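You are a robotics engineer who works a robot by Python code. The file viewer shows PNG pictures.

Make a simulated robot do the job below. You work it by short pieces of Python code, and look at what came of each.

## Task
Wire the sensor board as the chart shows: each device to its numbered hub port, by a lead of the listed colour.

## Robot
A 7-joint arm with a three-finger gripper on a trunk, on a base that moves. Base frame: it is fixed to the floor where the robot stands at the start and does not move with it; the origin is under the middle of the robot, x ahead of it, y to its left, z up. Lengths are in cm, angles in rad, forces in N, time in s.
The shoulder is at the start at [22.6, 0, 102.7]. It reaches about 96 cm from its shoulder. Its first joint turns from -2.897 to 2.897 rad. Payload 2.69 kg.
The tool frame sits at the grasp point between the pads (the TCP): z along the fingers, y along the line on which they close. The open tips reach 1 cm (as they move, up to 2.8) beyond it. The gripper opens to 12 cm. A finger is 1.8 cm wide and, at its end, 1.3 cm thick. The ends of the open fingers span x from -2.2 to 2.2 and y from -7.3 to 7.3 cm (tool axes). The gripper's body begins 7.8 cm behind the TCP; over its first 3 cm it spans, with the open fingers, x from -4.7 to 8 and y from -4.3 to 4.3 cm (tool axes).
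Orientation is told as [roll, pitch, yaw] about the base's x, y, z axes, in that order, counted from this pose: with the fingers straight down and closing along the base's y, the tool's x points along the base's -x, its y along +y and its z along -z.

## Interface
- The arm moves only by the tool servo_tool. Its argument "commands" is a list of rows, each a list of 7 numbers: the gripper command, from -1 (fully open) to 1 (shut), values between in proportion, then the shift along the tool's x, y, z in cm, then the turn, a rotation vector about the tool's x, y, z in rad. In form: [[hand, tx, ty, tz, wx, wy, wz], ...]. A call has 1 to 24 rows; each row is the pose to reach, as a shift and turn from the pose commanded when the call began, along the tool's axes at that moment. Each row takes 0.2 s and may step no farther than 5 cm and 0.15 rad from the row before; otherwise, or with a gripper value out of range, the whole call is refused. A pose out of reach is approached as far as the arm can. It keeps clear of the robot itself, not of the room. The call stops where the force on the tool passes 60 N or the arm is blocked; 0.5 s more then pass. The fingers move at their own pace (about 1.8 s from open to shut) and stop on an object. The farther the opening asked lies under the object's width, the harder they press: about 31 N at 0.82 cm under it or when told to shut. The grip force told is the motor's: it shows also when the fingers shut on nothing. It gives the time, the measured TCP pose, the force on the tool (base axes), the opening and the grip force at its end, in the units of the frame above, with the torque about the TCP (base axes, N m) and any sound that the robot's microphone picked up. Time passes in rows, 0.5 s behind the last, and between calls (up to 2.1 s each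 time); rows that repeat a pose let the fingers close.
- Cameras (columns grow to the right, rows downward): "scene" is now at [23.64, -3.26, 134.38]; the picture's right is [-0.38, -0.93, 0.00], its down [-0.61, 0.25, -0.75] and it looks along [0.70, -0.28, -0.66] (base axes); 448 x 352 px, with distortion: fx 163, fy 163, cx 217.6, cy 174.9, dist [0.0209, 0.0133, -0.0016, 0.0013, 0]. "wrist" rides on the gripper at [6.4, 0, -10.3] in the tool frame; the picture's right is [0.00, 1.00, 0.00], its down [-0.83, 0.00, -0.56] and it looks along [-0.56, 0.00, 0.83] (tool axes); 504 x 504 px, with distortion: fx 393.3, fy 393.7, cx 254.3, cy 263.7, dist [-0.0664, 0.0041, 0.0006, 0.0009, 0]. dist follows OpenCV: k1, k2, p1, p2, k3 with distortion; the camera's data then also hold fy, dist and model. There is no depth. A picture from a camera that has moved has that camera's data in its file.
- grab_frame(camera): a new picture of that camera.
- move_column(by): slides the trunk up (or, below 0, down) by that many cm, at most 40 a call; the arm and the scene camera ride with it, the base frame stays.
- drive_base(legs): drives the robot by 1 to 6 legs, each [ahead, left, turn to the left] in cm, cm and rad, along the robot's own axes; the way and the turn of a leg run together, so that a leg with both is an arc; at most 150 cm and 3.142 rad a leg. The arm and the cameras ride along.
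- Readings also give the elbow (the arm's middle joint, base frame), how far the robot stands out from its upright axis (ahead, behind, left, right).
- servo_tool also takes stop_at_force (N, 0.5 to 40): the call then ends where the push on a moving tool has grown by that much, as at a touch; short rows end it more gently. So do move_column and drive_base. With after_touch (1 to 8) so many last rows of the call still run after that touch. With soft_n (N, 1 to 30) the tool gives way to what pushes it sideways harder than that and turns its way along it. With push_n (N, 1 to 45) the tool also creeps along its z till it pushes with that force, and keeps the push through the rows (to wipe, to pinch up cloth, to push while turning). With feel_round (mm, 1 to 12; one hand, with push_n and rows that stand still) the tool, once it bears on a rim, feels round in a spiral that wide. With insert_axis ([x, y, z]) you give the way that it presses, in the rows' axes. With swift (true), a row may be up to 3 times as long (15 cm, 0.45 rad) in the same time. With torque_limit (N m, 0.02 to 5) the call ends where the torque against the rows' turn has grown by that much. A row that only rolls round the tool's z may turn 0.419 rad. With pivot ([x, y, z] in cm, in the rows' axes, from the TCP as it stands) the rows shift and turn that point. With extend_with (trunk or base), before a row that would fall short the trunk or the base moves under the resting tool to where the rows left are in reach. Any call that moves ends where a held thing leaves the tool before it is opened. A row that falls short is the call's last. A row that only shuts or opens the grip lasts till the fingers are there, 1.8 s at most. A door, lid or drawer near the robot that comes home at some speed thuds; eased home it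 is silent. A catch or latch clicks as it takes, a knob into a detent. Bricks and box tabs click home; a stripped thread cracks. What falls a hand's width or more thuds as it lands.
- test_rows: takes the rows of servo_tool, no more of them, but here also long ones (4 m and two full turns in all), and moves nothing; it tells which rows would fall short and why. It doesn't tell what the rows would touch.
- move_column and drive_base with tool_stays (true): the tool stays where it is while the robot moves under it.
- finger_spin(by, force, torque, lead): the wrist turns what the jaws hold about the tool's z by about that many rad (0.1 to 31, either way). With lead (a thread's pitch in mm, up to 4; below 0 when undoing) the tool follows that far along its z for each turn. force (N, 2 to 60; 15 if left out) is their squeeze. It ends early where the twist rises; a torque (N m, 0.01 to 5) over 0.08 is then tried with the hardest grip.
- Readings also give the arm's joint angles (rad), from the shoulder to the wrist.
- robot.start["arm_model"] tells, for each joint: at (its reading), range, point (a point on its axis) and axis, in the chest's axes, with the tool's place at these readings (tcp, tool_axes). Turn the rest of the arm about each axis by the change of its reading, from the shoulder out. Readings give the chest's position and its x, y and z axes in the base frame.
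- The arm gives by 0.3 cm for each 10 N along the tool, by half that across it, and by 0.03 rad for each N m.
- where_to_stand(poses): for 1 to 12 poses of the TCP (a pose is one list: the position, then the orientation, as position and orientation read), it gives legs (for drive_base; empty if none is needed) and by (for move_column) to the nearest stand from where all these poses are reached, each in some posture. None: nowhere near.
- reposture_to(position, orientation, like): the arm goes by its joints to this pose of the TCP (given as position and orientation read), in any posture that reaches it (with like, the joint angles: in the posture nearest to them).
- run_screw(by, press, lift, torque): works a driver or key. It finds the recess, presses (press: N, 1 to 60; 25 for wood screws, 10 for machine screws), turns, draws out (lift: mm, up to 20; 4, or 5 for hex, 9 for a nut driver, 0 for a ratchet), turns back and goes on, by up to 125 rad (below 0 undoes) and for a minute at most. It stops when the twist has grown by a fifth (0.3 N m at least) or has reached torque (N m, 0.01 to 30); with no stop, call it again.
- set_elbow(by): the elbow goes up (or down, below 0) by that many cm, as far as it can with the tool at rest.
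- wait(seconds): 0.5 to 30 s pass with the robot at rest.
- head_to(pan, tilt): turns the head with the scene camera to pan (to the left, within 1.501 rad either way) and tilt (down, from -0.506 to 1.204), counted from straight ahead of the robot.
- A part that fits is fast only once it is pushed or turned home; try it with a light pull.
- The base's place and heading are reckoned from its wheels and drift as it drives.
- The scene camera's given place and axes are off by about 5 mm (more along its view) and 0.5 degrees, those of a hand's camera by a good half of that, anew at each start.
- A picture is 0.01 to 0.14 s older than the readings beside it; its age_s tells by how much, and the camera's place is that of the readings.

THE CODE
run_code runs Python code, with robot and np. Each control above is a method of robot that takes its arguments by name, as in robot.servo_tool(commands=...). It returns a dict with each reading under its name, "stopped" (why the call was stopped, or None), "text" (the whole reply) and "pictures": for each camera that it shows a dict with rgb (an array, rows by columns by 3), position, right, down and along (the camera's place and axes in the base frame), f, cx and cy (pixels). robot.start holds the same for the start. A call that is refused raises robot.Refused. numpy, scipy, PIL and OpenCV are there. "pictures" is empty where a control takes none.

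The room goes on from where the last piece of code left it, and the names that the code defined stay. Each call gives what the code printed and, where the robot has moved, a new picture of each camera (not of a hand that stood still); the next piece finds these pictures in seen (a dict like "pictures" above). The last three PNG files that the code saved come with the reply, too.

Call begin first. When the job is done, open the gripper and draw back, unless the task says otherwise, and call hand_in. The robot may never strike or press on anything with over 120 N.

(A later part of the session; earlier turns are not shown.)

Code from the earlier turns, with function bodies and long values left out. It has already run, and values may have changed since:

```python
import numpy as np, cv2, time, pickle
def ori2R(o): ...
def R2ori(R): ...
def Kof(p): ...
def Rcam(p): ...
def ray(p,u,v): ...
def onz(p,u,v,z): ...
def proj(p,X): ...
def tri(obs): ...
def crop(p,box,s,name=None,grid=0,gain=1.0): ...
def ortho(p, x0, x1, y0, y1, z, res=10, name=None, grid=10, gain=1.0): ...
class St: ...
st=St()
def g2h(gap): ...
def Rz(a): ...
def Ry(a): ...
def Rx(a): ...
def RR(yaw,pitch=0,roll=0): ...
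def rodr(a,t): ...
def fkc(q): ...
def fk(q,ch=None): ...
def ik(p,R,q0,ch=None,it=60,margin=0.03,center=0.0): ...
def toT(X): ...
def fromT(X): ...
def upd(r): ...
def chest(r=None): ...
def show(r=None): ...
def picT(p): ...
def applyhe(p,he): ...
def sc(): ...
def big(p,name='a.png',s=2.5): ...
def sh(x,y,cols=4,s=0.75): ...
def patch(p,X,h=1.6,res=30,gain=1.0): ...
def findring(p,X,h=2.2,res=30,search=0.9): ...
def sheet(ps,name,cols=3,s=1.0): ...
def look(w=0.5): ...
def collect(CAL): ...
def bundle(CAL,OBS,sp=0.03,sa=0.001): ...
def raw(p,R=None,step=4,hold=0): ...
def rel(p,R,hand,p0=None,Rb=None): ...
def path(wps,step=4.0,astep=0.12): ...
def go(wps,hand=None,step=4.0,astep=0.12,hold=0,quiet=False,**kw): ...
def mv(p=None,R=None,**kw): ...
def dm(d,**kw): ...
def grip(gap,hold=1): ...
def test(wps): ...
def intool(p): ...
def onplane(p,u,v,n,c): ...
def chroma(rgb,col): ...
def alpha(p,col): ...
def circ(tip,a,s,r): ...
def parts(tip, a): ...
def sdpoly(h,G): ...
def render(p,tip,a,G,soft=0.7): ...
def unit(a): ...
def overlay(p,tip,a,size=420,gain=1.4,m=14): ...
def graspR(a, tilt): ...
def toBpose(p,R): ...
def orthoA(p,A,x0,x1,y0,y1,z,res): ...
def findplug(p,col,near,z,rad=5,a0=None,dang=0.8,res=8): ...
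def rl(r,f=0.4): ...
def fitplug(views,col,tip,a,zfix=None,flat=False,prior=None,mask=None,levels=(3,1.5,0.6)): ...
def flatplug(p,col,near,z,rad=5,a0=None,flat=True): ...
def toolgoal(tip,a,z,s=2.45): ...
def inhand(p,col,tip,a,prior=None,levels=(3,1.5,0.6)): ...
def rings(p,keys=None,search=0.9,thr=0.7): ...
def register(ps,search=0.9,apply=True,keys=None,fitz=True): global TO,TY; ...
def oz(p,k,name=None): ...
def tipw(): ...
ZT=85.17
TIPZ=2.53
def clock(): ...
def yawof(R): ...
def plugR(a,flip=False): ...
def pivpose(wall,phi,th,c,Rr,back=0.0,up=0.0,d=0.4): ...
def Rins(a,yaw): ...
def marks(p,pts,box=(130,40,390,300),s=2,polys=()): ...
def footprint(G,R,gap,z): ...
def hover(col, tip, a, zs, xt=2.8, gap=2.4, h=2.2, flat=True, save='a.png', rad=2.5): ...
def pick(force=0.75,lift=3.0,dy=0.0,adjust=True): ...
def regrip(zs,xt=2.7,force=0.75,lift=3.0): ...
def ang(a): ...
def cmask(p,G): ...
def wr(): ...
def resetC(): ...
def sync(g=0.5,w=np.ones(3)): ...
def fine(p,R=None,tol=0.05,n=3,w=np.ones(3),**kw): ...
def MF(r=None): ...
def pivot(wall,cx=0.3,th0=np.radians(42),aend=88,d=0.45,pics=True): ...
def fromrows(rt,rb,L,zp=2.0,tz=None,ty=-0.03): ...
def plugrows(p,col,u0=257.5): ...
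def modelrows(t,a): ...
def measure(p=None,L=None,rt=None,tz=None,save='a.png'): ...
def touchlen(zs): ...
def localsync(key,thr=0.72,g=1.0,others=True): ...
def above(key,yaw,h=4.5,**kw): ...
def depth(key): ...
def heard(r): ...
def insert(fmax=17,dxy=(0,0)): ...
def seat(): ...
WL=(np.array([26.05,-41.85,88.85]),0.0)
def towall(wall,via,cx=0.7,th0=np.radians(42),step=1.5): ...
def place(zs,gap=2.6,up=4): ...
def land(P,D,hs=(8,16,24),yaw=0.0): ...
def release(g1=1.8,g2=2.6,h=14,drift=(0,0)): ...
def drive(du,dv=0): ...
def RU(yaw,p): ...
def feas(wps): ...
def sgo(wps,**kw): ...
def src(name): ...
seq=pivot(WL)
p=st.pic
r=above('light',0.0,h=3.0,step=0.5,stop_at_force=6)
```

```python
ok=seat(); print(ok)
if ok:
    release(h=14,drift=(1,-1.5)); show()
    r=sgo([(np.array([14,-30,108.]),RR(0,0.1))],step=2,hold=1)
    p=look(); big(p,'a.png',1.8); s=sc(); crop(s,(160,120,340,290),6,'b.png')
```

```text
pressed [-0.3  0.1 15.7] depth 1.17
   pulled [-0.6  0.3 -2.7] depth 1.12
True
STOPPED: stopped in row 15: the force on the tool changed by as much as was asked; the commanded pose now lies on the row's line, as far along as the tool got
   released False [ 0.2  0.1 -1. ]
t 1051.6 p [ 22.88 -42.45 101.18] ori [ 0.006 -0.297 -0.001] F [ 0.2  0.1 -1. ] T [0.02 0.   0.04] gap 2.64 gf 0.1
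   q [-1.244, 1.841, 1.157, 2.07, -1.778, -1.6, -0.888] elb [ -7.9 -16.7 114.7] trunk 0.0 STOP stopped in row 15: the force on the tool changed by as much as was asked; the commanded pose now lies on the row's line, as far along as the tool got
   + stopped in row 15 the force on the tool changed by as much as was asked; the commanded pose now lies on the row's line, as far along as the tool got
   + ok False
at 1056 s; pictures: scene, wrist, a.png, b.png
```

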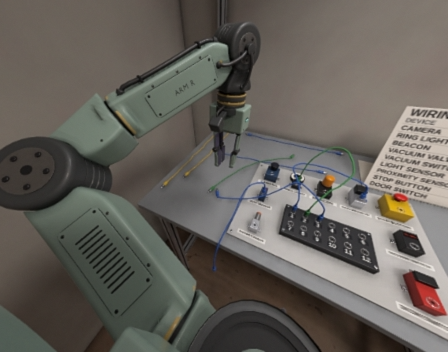

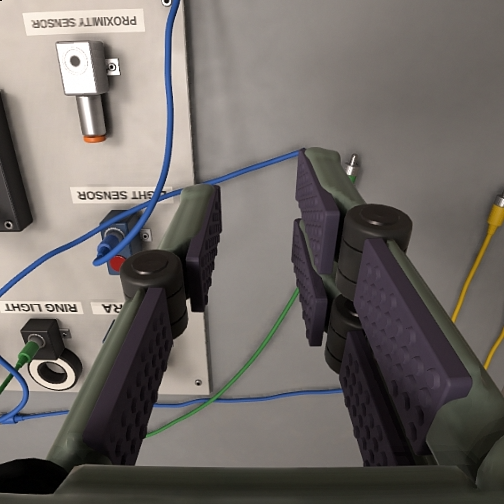

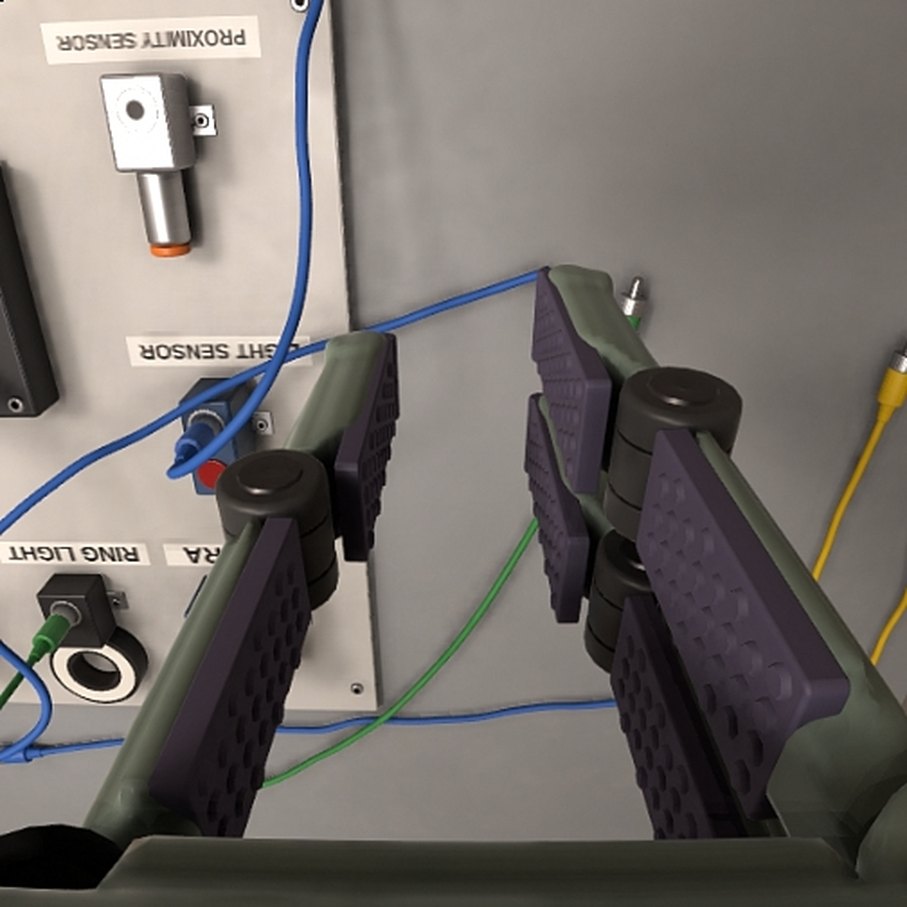

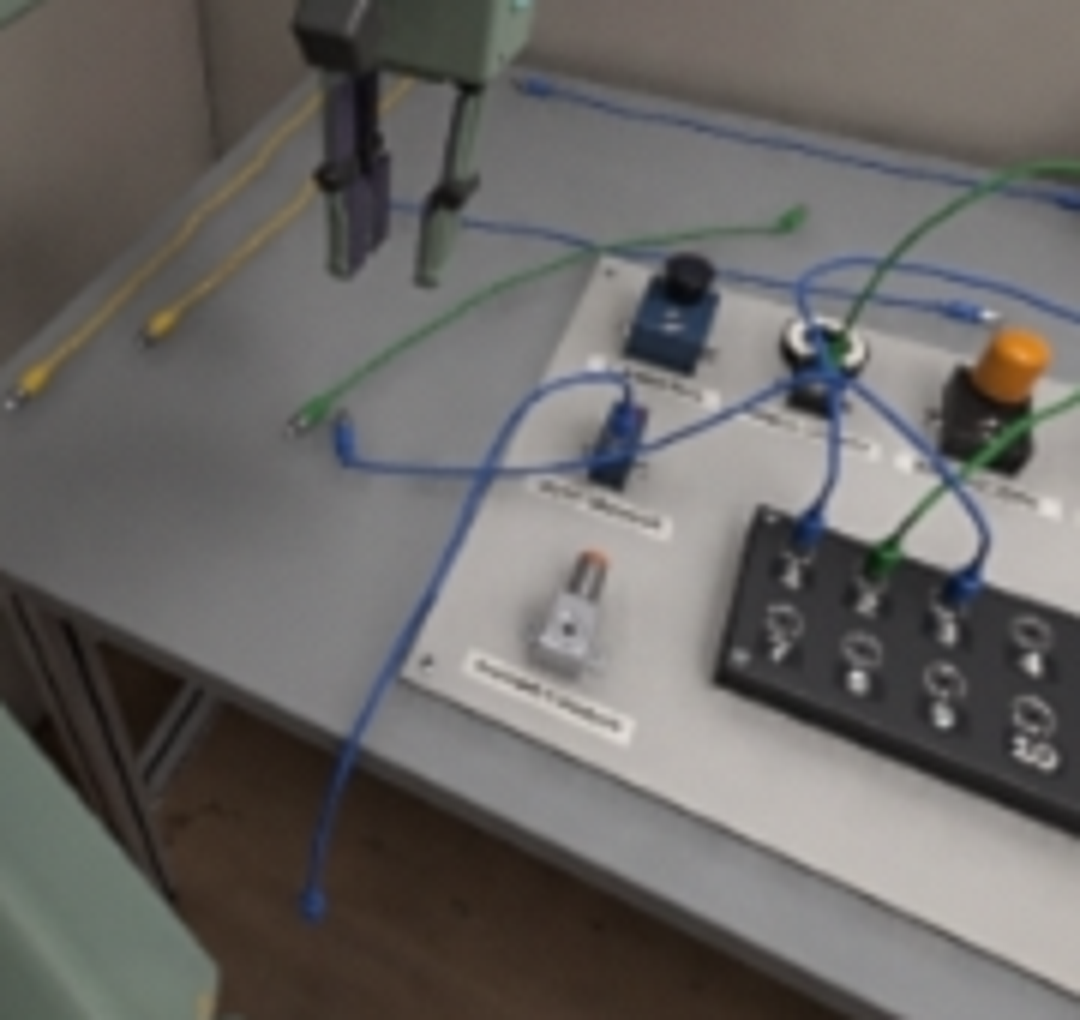

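```python
p0=p; s0=s
r=sgo([(np.array([6,-33,104.]),RR(0,0.15))],step=2,hold=1,hand=g2h(5)); show()
p1=look(); s1=sc()
r=sgo([(np.array([6,-26,104.]),RR(0,0.15))],step=2,hold=1); show()
p2=look()
sheet([p1,p2],'a.png',2,1.4)
crop(s1,(170,170,290,290),8,'b.png',grid=10)
```

```text
t 1059.9 p [  5.99 -33.28 103.69] ori [-0.001  0.145 -0.001] F [-0.3 -0.4  0. ] T [ 0.02  0.02 -0.01] gap 5.02 gf 0.0
   q [-1.6, 1.894, 1.056, 2.11, -2.218, -1.927, -0.675] elb [-19.8 -14.7 116.5] trunk 0.0 STOP None
   + ok True
t 1062.1 p [  6.03 -26.19 103.81] ori [-0.004  0.147  0.001] F [ 0.  -0.5 -0.1] T [0.01 0.01 0.05] gap 5.02 gf 0.1
   q [-1.726, 1.941, 1.138, 2.004, -2.161, -1.909, -0.417] elb [-23.9 -15.6 118.1] trunk 0.0 STOP None
   + ok True
at 1063 s; pictures: scene, wrist, a.png, b.png
```

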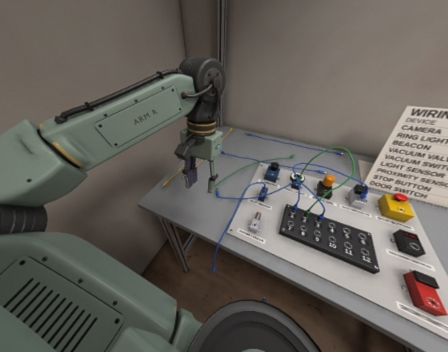

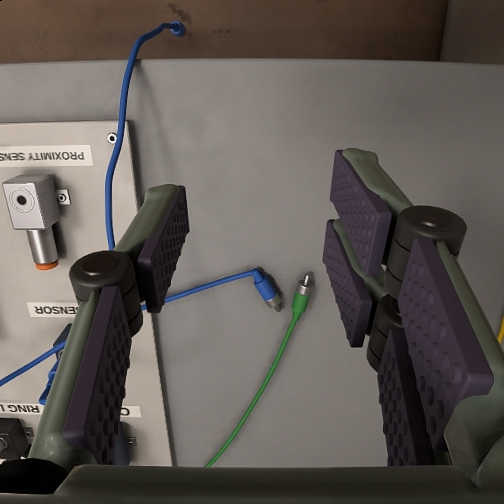

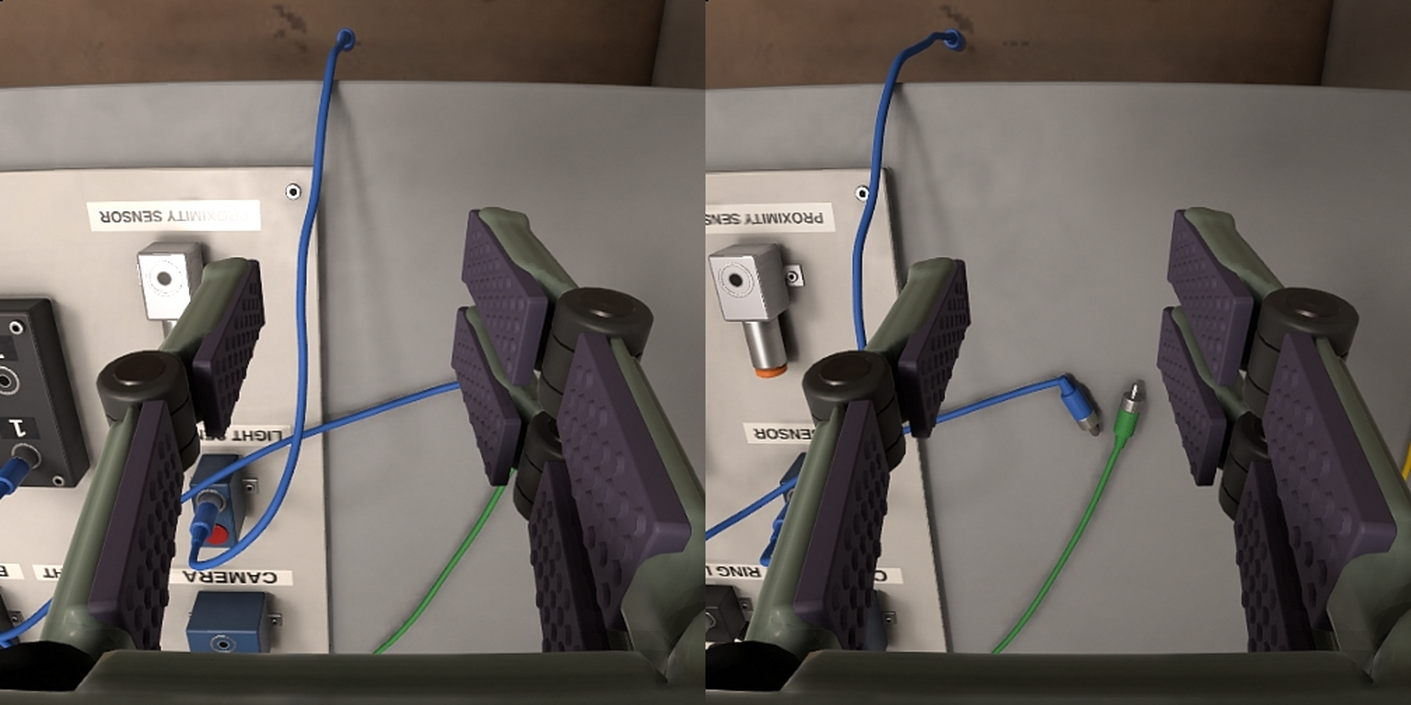

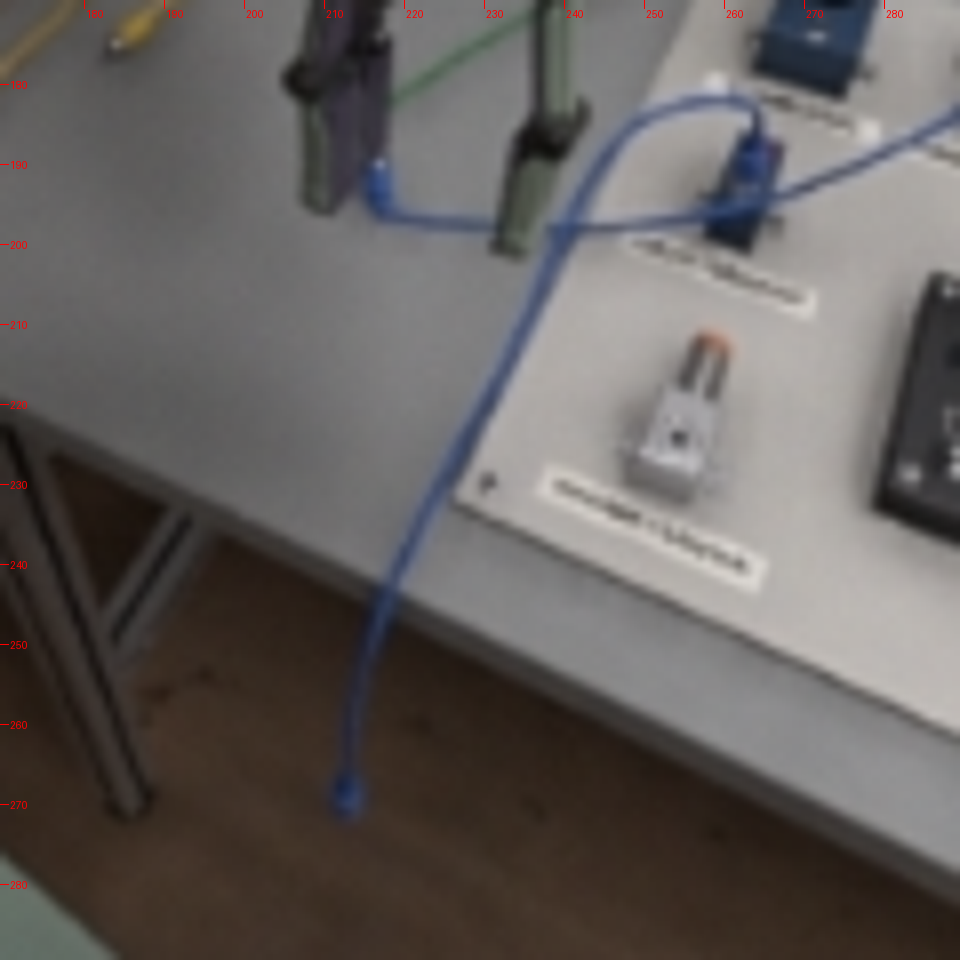

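```python
def rowc(p,col,v,u0,u1):
    al=alpha(p,col)[int(v),u0:u1]; return u0+(al*np.arange(u1-u0)).sum()/max(al.sum(),1e-6)
for v in (40,45,50,60,70,85,100,120,140,170,200,230):
    u1=rowc(p1,'b',v,200,255); o,d=ray(p1,u1,v)
    best=None
    for vv in range(max(v-12,38),v+12):
        u2=rowc(p2,'b',vv,95,160); X=tri([(p1,u1,v),(p2,u2,vv)])
        X=X[0] if isinstance(X,tuple) else X
        e=np.linalg.norm(proj(p1,X)[0]-[u1,v])+np.linalg.norm(proj(p2,X)[0]-[u2,vv])
        if best is None or e<best[0]: best=(e,X)
    print(v,best[1].round(2),round(best[0],2))
print(tri([(p1,246.5,28.5),(p2,178,28.5)]), tri([(p1,246.5,28.5),(p2,178,28.5),(s1,212.7,268.8)]))
sheet([crop(p1,(215,5,275,65),8,gain=1.4),crop(p2,(135,5,195,65),8,gain=1.4)],'a.png',2)
```

```text
40 [ -1.37 -34.71  82.26] 0.23
45 [ -0.9  -34.72  84.06] 0.2
50 [ -0.54 -34.75  84.76] 0.17
60 [  0.13 -34.83  85.55] 0.11
70 [  0.77 -34.91  86.2 ] 0.05
85 [  1.69 -35.03  86.95] 0.08
100 [  2.59 -35.12  87.48] 0.2
120 [  3.8  -35.21  88.04] 0.38
140 [  4.97 -35.37  88.49] 0.47
170 [  6.69 -35.78  89.6 ] 0.21
200 [  8.39 -35.89  90.59] 0.12
230 [ 10.22 -35.92  91.14] 0.41
(array([ -3.378, -34.232,  69.801]), [0.07787650531951623, 0.0778765053195161]) (array([ -3.393, -34.201,  69.834]), [0.06680823489294761, 0.09974135004414443, 0.06723778676886107])
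at 1063 s; pictures: a.png
```

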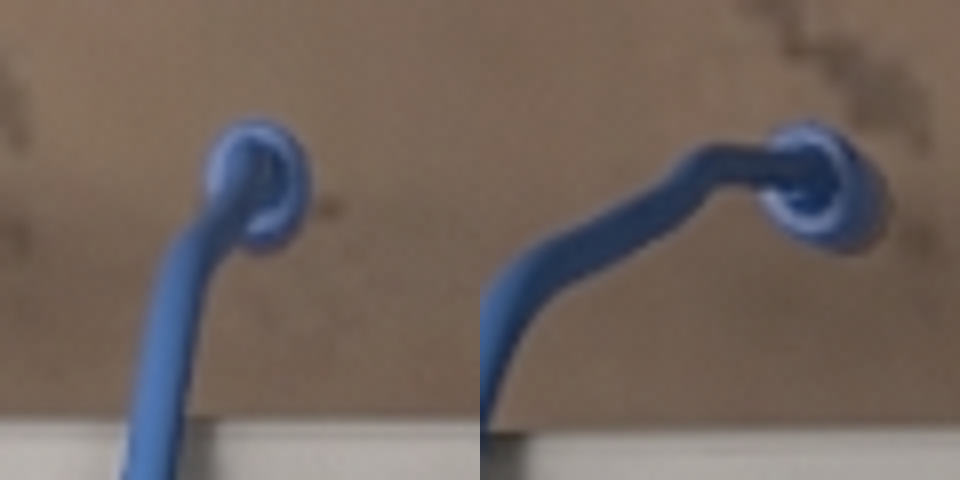

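```python
G=np.array([2.7,-35.12,88.8])
r=sgo([(G+[0,0,6],RR(0,0))],step=2,hold=1,hand=g2h(2.6)); sync(0.7)
r=mv(G,step=0.5,stop_at_force=5,hold=1); print(r['ok']); pa=look()
grip(0.25,hold=3); pb=look(); show()
sheet([pa,pb],'a.png',2,1.4)
```

```text
True
t 1074.7 p [  2.66 -35.12  88.37] ori [-0.002 -0.006  0.002] F [-0.5  0.2 -0.6] T [ 0.03 -0.02 -0.02] gap 0.35 gf 3.0
   q [-1.808, 1.787, 1.312, 2.52, -1.901, -1.536, -0.719] elb [-26.7 -13.7 111.9] trunk 0.0 STOP None
   + mean force [-0.37, -0.34, 0.35]
at 1075 s; pictures: scene, wrist, a.png
```

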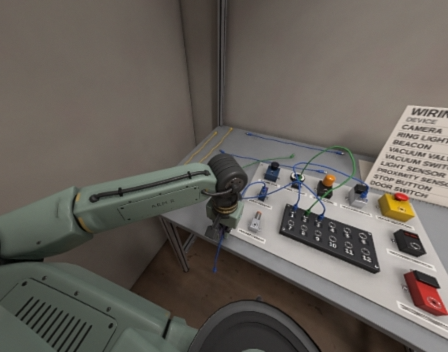

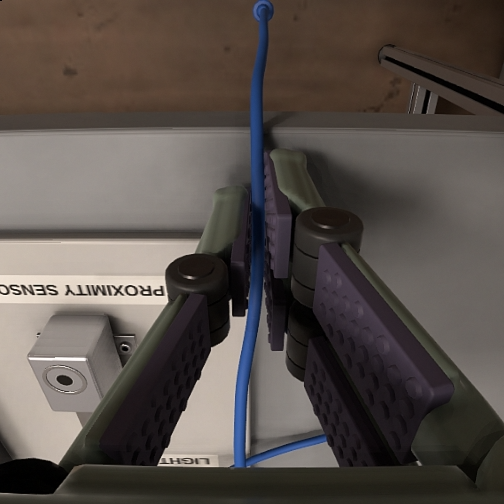

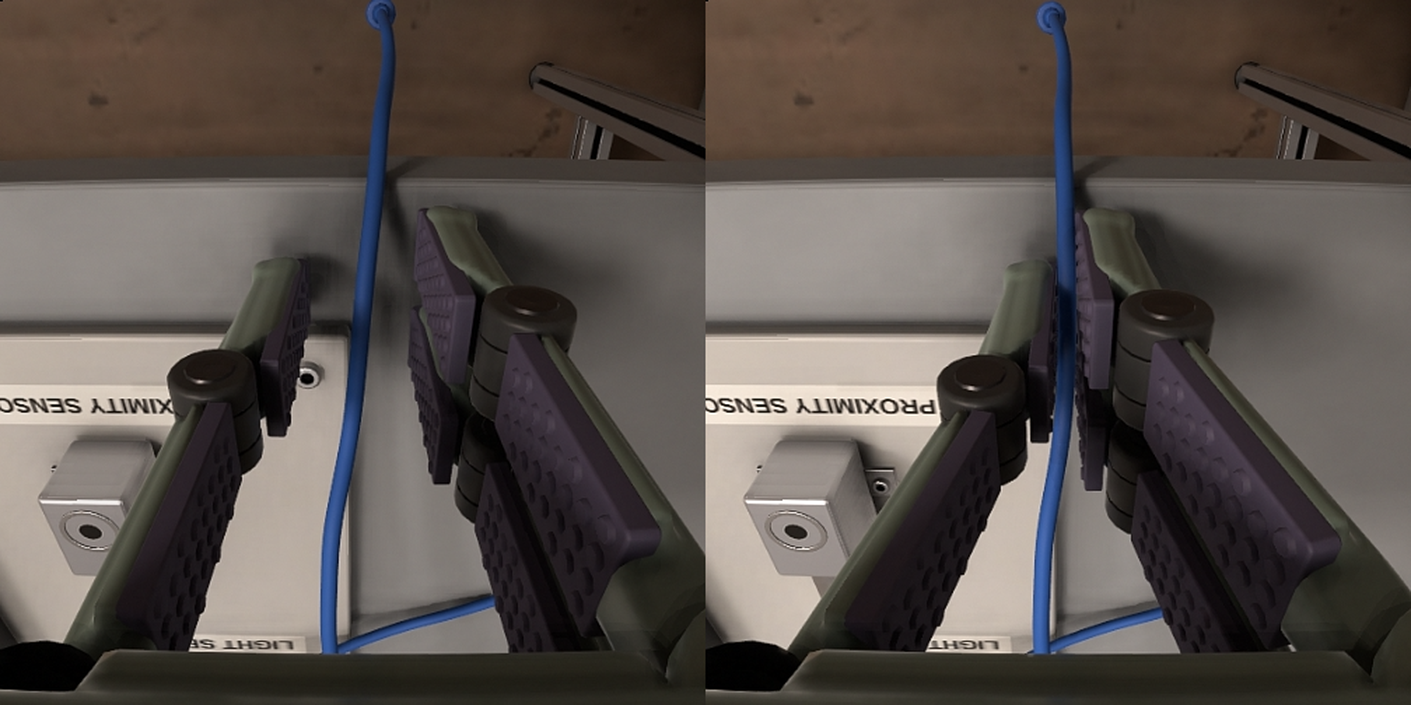

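```python
r=sgo([(np.array([3.5,-35.1,99.]),RR(0,0)),(np.array([6,-34,107.]),RR(0,0)),(np.array([9,-32.5,109.]),RR(0,-0.05))],step=0.5,stop_at_force=5,hold=2); show()
pa=look(1.0); s=sc(); big(pa,'a.png',1.6); crop(s,(170,120,300,270),7,'b.png',grid=10)
```

```text
t 1088.1 p [  9.02 -32.41 108.94] ori [-0.001 -0.053 -0.004] F [ 0.6 -0.1 -1. ] T [ 0.01  0.01 -0.04] gap 0.35 gf 3.0
   q [-1.641, 1.948, 0.949, 2.03, -2.187, -1.854, -0.597] elb [-21.1 -15.5 118.7] trunk 0.0 STOP None
   + mean force [0.07, 0.08, 0.03]
   + ok True
at 1090 s; pictures: scene, wrist, a.png, b.png
```

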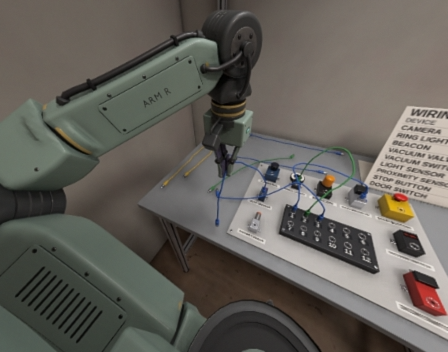

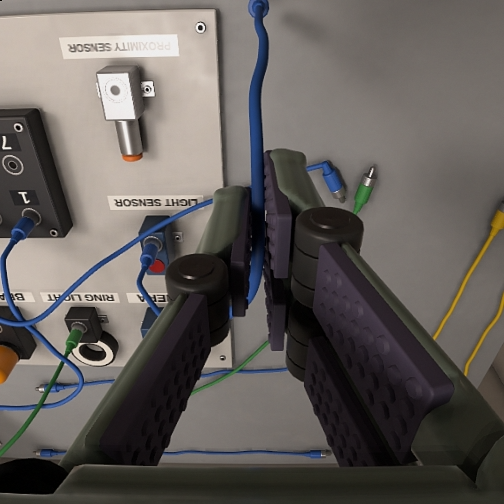

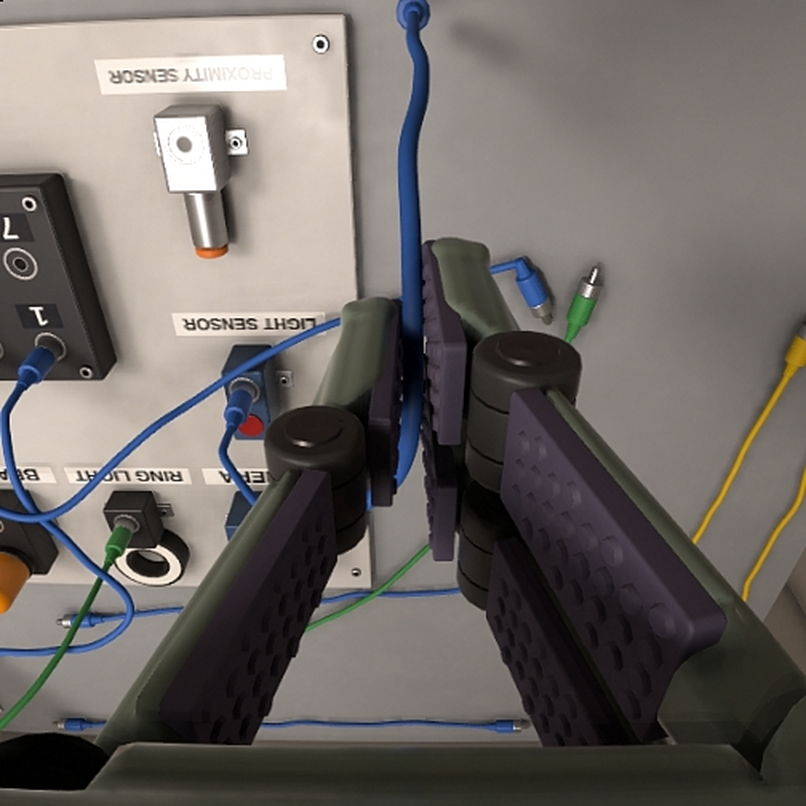

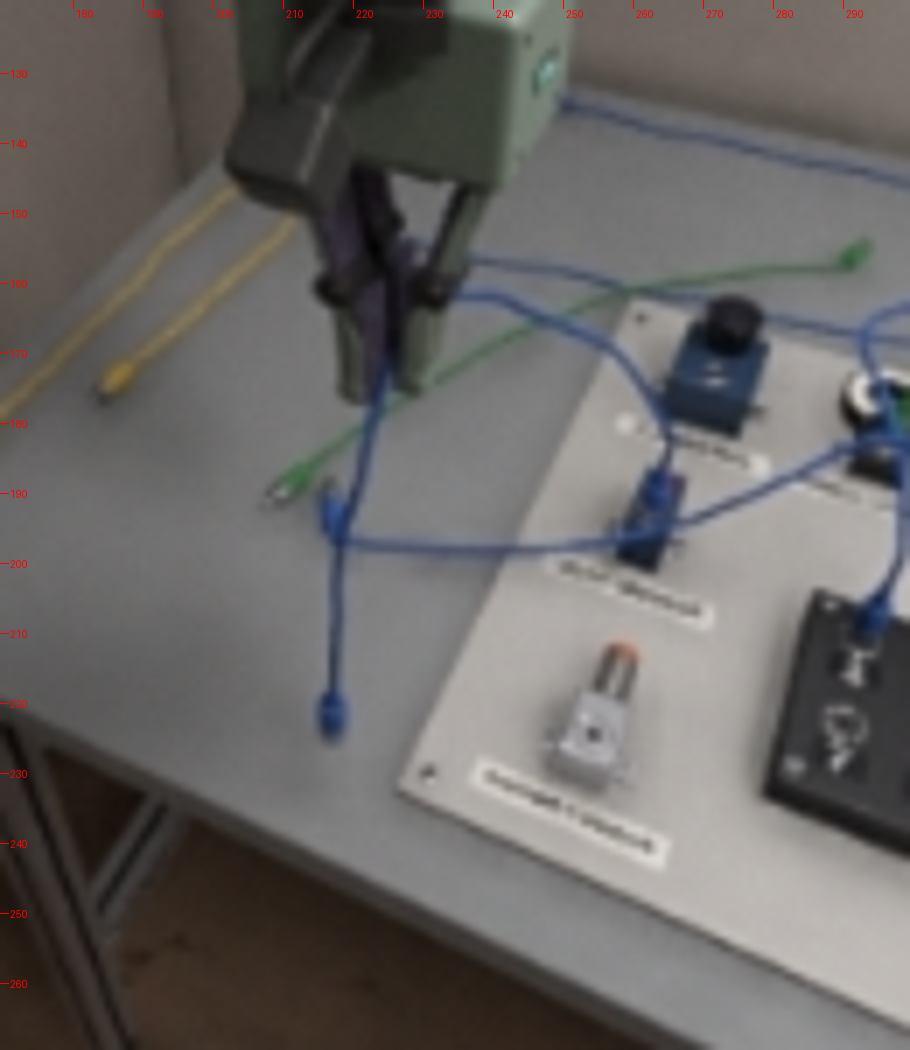

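```python
print(tri([(pa,258.5,6),(s,216.7,221.5)]))
Y=np.radians(-80)
r=sgo([(np.array([13,-28,109.5]),RR(Y,-0.05))],step=0.5,astep=0.05,stop_at_force=5,hold=3); print(r['ok'])
s1=sc()
if r['ok']:
    r=sgo([(np.array([13,-28.5,107.]),RR(Y,0)),(np.array([13.5,-32,104.5]),RR(Y,0)),(np.array([14,-34,100]),RR(Y,0.05)),(np.array([14,-34,95]),RR(Y,0.1))],step=0.5,stop_at_force=5,hold=2); show()
pa=look(1.0); s=sc(); big(pa,'a.png',1.6); sheet([crop(x,(150,120,300,250),5) for x in (s1,s)],'b.png',2)
```

```text
(array([  3.685, -32.272,  89.642]), [0.0012573751582266777, 0.0012573751582145257])
True
t 1106.7 p [ 13.95 -33.93  94.81] ori [ 0.008  0.091 -1.398] F [-0.  -1.2 -0.1] T [0.01 0.01 0.02] gap 0.35 gf 3.1
   q [-1.468, 1.876, 1.304, 2.152, -1.908, -1.684, 0.684] elb [-14.9 -14.6 115.4] trunk 0.0 STOP None
   + mean force [-0.11, -0.09, -0.48]
   + ok True
at 1109 s; pictures: scene, wrist, a.png, b.png
```

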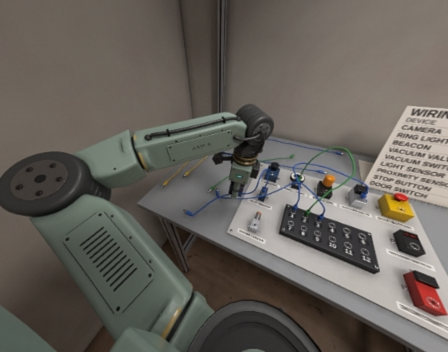

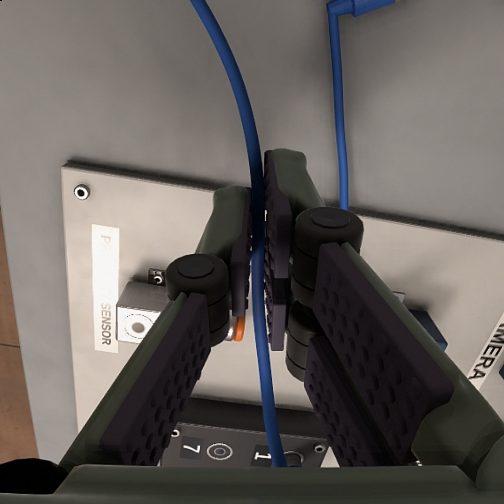

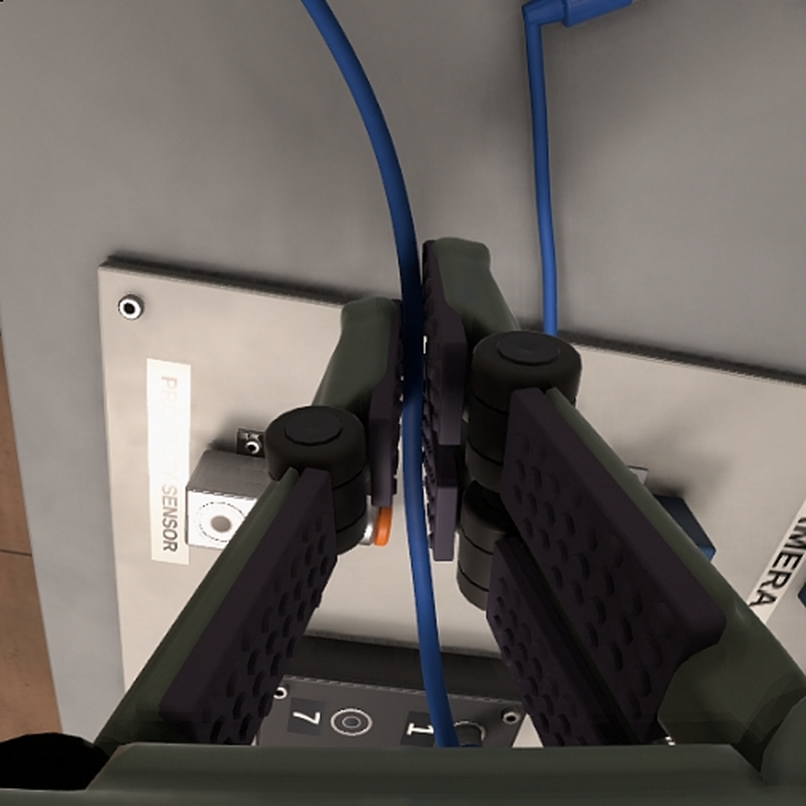

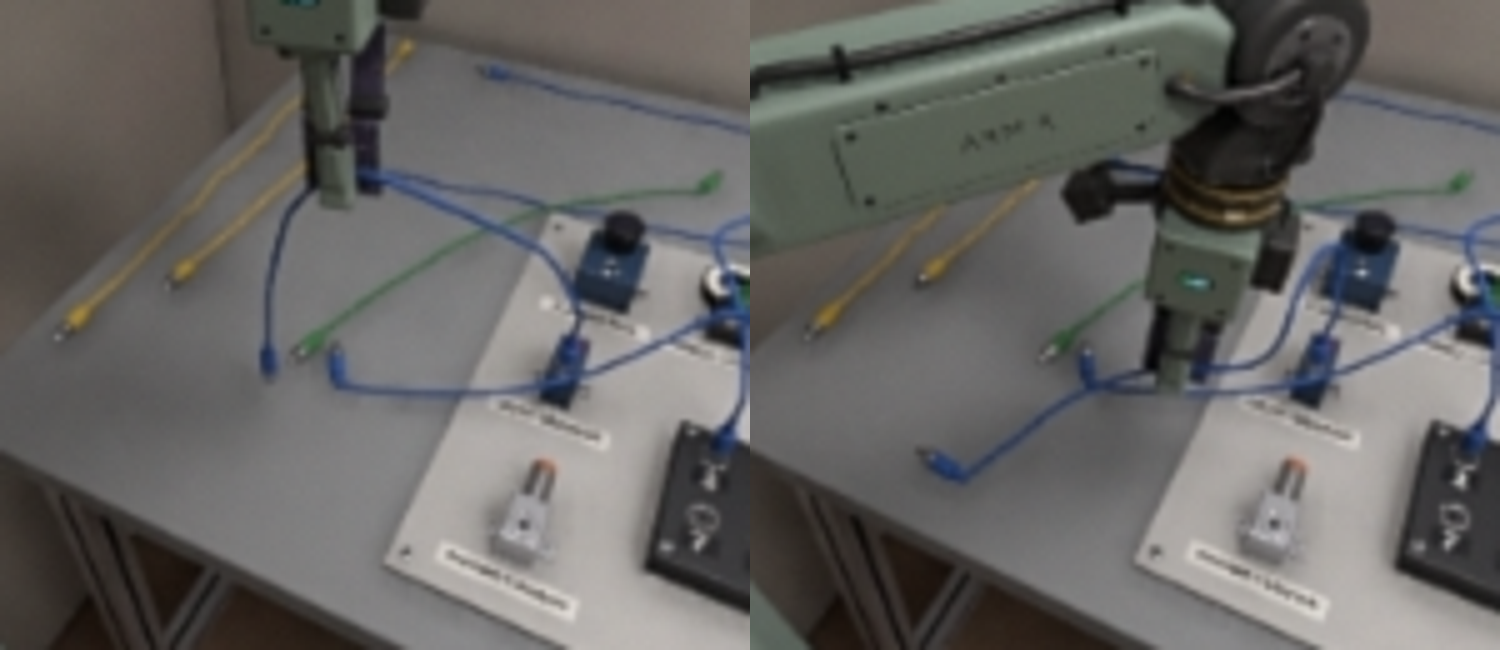

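```python
print(onz(s,(940-750)/5+150,463/5+120,85.8))
Y=np.radians(-105)
r=sgo([(np.array([14.5,-31,93]),RR(Y,0.15))],step=0.5,astep=0.04,stop_at_force=5,hold=2); show()
pa=look(1.0); s=sc(); big(pa,'a.png',1.6); sheet([crop(x,(150,120,300,250),6,grid=10) for x in (s,)],'b.png',1)
```

```text
[  4.315 -20.54   85.8  ]
t 1114.2 p [ 14.52 -31.02  92.92] ori [ 0.009  0.15  -1.83 ] F [ 0.1 -0.8  0.3] T [-0.01  0.03  0.01] gap 0.35 gf 3.5
   q [-1.51, 1.806, 1.325, 2.18, -1.765, -1.684, 1.148] elb [-16.3 -13.6 112.7] trunk 0.0 STOP None
   + mean force [0.02, 0.31, 0.01]
   + ok True
at 1115 s; pictures: scene, wrist, a.png, b.png
```

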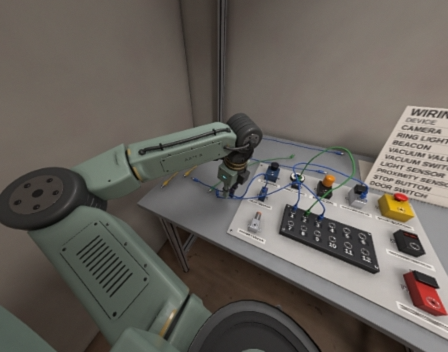

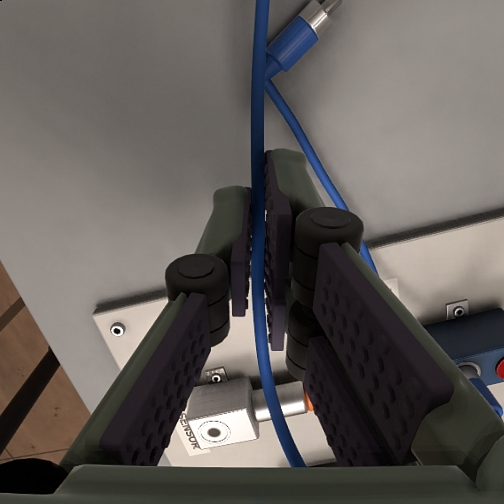

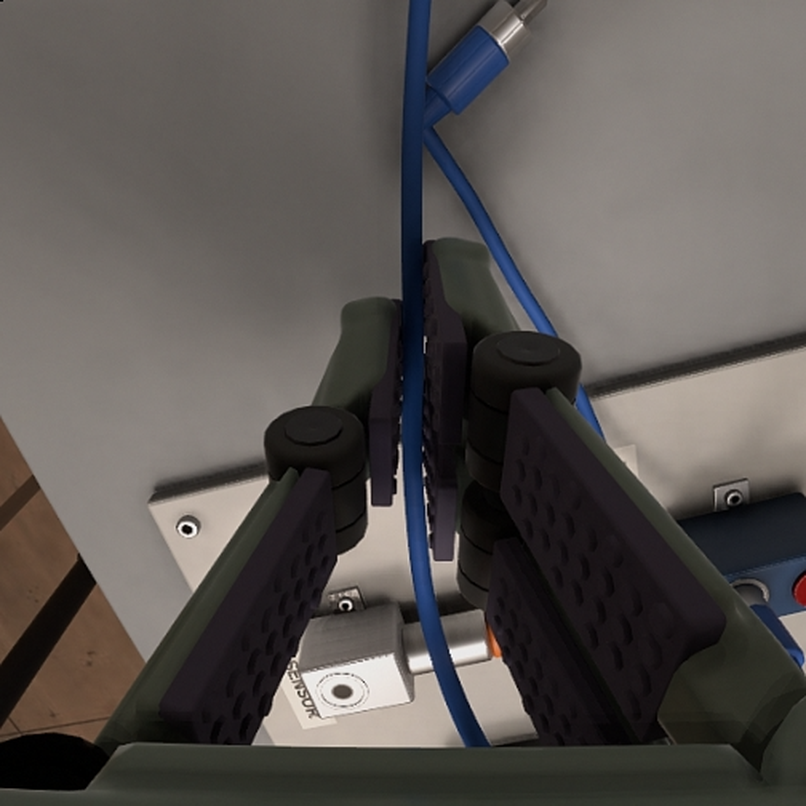

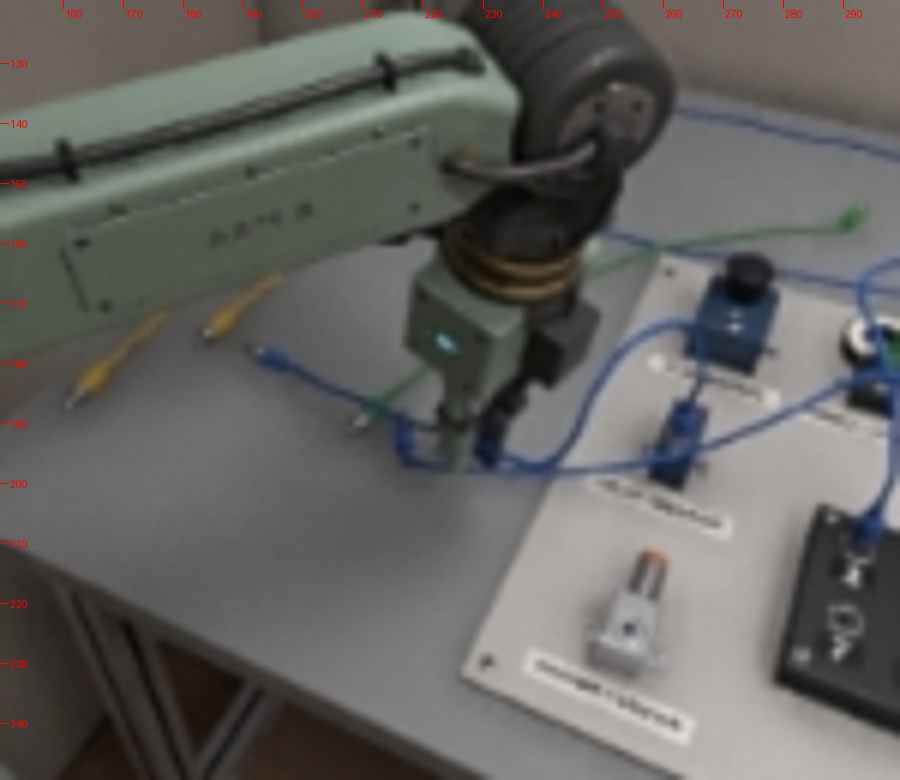

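```python
Y=np.radians(-100)
r=sgo([(np.array([14.2,-31,92]),RR(Y,0.15))],step=0.5,astep=0.04,stop_at_force=5,hold=2)
grip(2.6,hold=2); r=dm([0,0,10],step=1.5,hold=1)
r=sgo([(np.array([13,-18,104]),RR(np.radians(-80),0))],step=2,hold=2); show()
pa=look(1.0); s=sc(); big(pa,'a.png',1.6); sheet([crop(x,(150,120,300,250),6,grid=10) for x in (s,)],'b.png',1)
```

```text
t 1122.4 p [ 12.87 -18.11 103.58] ori [ 0.003 -0.002 -1.395] F [-0.4  0.  -0.5] T [-0.    0.01  0.01] gap 2.59 gf 0.0
   q [-1.648, 1.871, 1.194, 1.749, -1.951, -1.866, 1.194] elb [-21.4 -14.2 115.5] trunk 0.0 STOP None
   + mean force [0.27, 0.86, 0.41]
   + ok True
at 1124 s; pictures: scene, wrist, a.png, b.png
```

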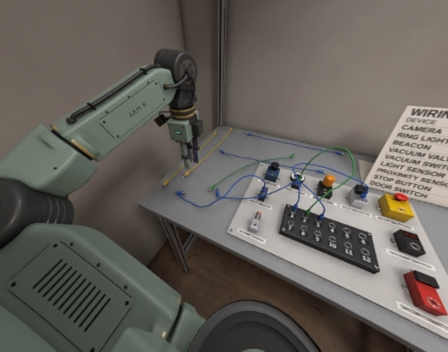

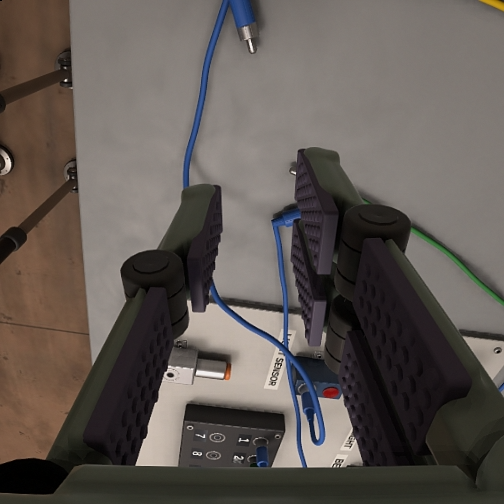

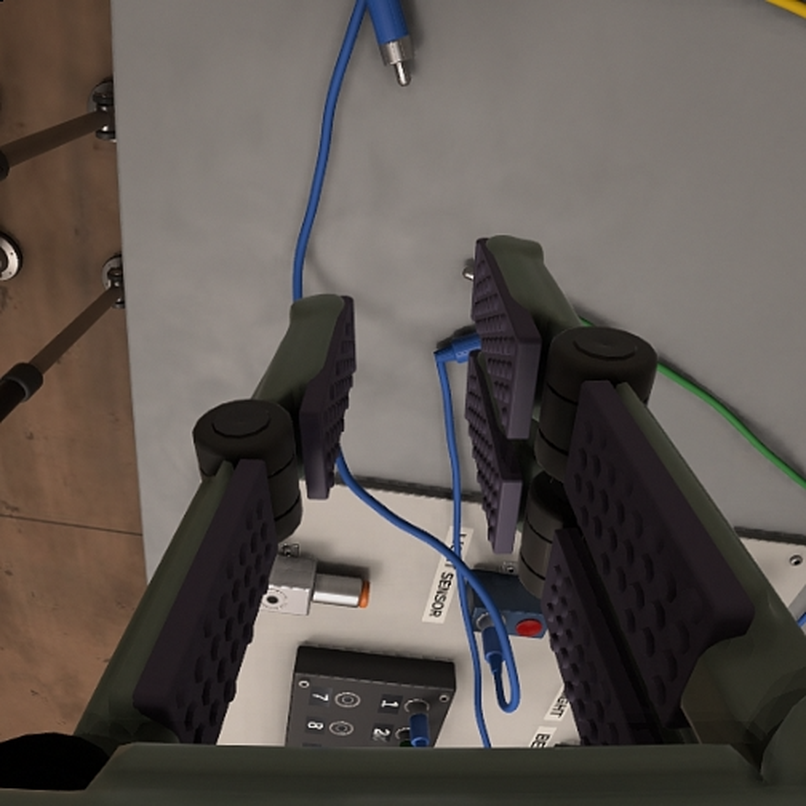

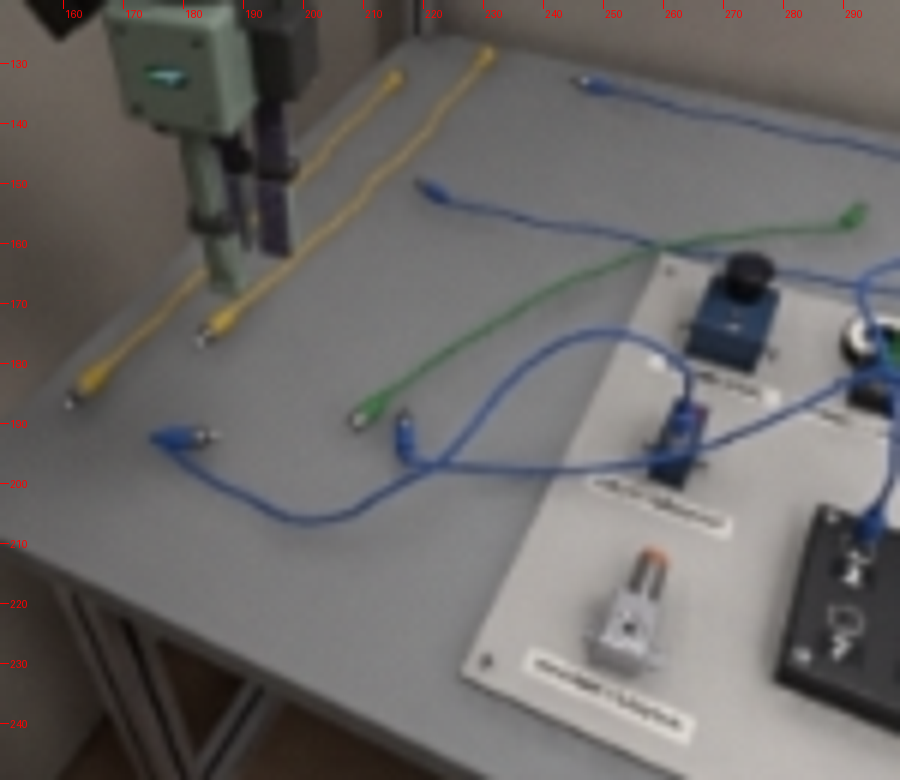

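```python
r=sgo([(np.array([10.5,-12.5,96]),RR(np.radians(-66),0))],step=2,hold=2,hand=g2h(5)); show()
pa=look(1.0)
tip,a,e,sc_=flatplug(pa,'b',(10,-10.5),85.8,rad=4,a0=[0.4,-0.9]); print(tip.round(2),a.round(3),e,sc_)
ortho(pa,0,24,-24,0,85.5,30,'b.png',grid=2); big(pa,'a.png',1.6)
```

```text
t 1125.2 p [ 10.32 -12.51  95.77] ori [ 0.002 -0.002 -1.153] F [-0.  -0.3  0.6] T [0. 0. 0.] gap 4.96 gf 0.1
   q [-1.77, 1.815, 1.358, 1.792, -1.859, -1.714, 1.096] elb [-25.2 -13.9 113.1] trunk 0.0 STOP None
   + mean force [-0.29, 0.39, -0.33]
   + ok True
[ 12.27 -14.45  85.8 ] [ 0.461 -0.887 -0.   ] 0.1179625918337037 0.7226808880447247
at 1126 s; pictures: scene, wrist, b.png, a.png
```

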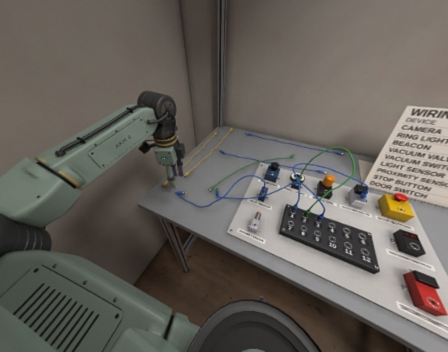

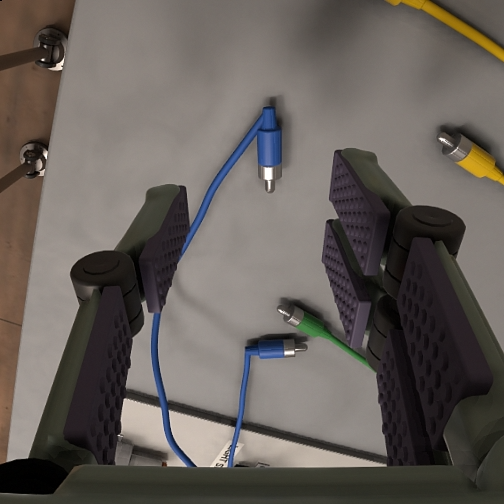

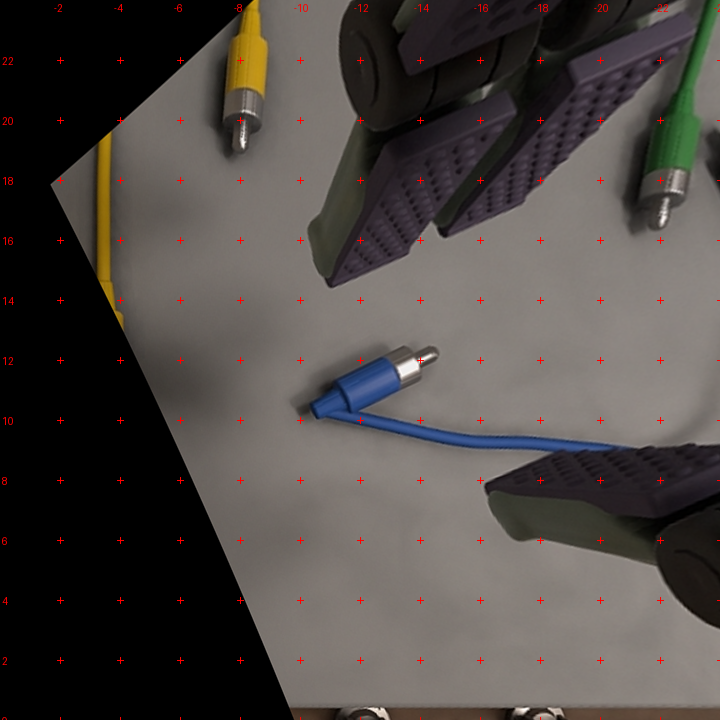

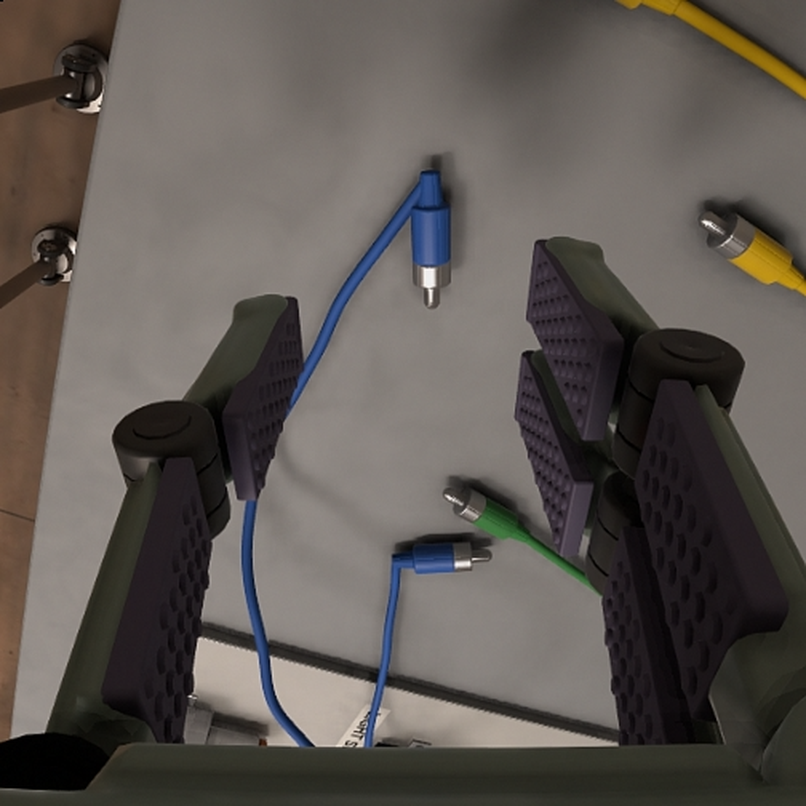

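```python
boot=tip-a*4.55; y0=np.arctan2(a[1],a[0]); print(np.degrees(y0))
G=tip-a*0.6; G[2]=ZT+TIPZ+0.15
mv(G+[0,0,2.0],RR(y0),hand=g2h(1.8),step=1.5,hold=1); fine(G+[0,0,2.0],tol=0.07,n=2)
pa=look(); t2,a2,e,_=flatplug(pa,'b',(tip-a*2.75)[:2],85.8,rad=2,a0=a); print(t2.round(2),a2.round(3),e)
marks(pa,[],polys=footprint(G,RR(y0),1.8,ZT)).save('b.png')
r=mv(G,step=0.25,stop_at_force=4,hold=1); print(r['ok']); pb=look()
grip(0.95,hold=2); print(st.gap,st.r['gripper_force']); pc=look()
sheet([crop(x,(170,90,350,290),3) for x in (pa,pb,pc)],'a.png',3)
```

```text
-62.55300245430364
[ 12.23 -14.43  85.8 ] [ 0.449 -0.894 -0.001] 0.10192491255421109
True
1.31 10.3
at 1133 s; pictures: scene, wrist, b.png, a.png
```

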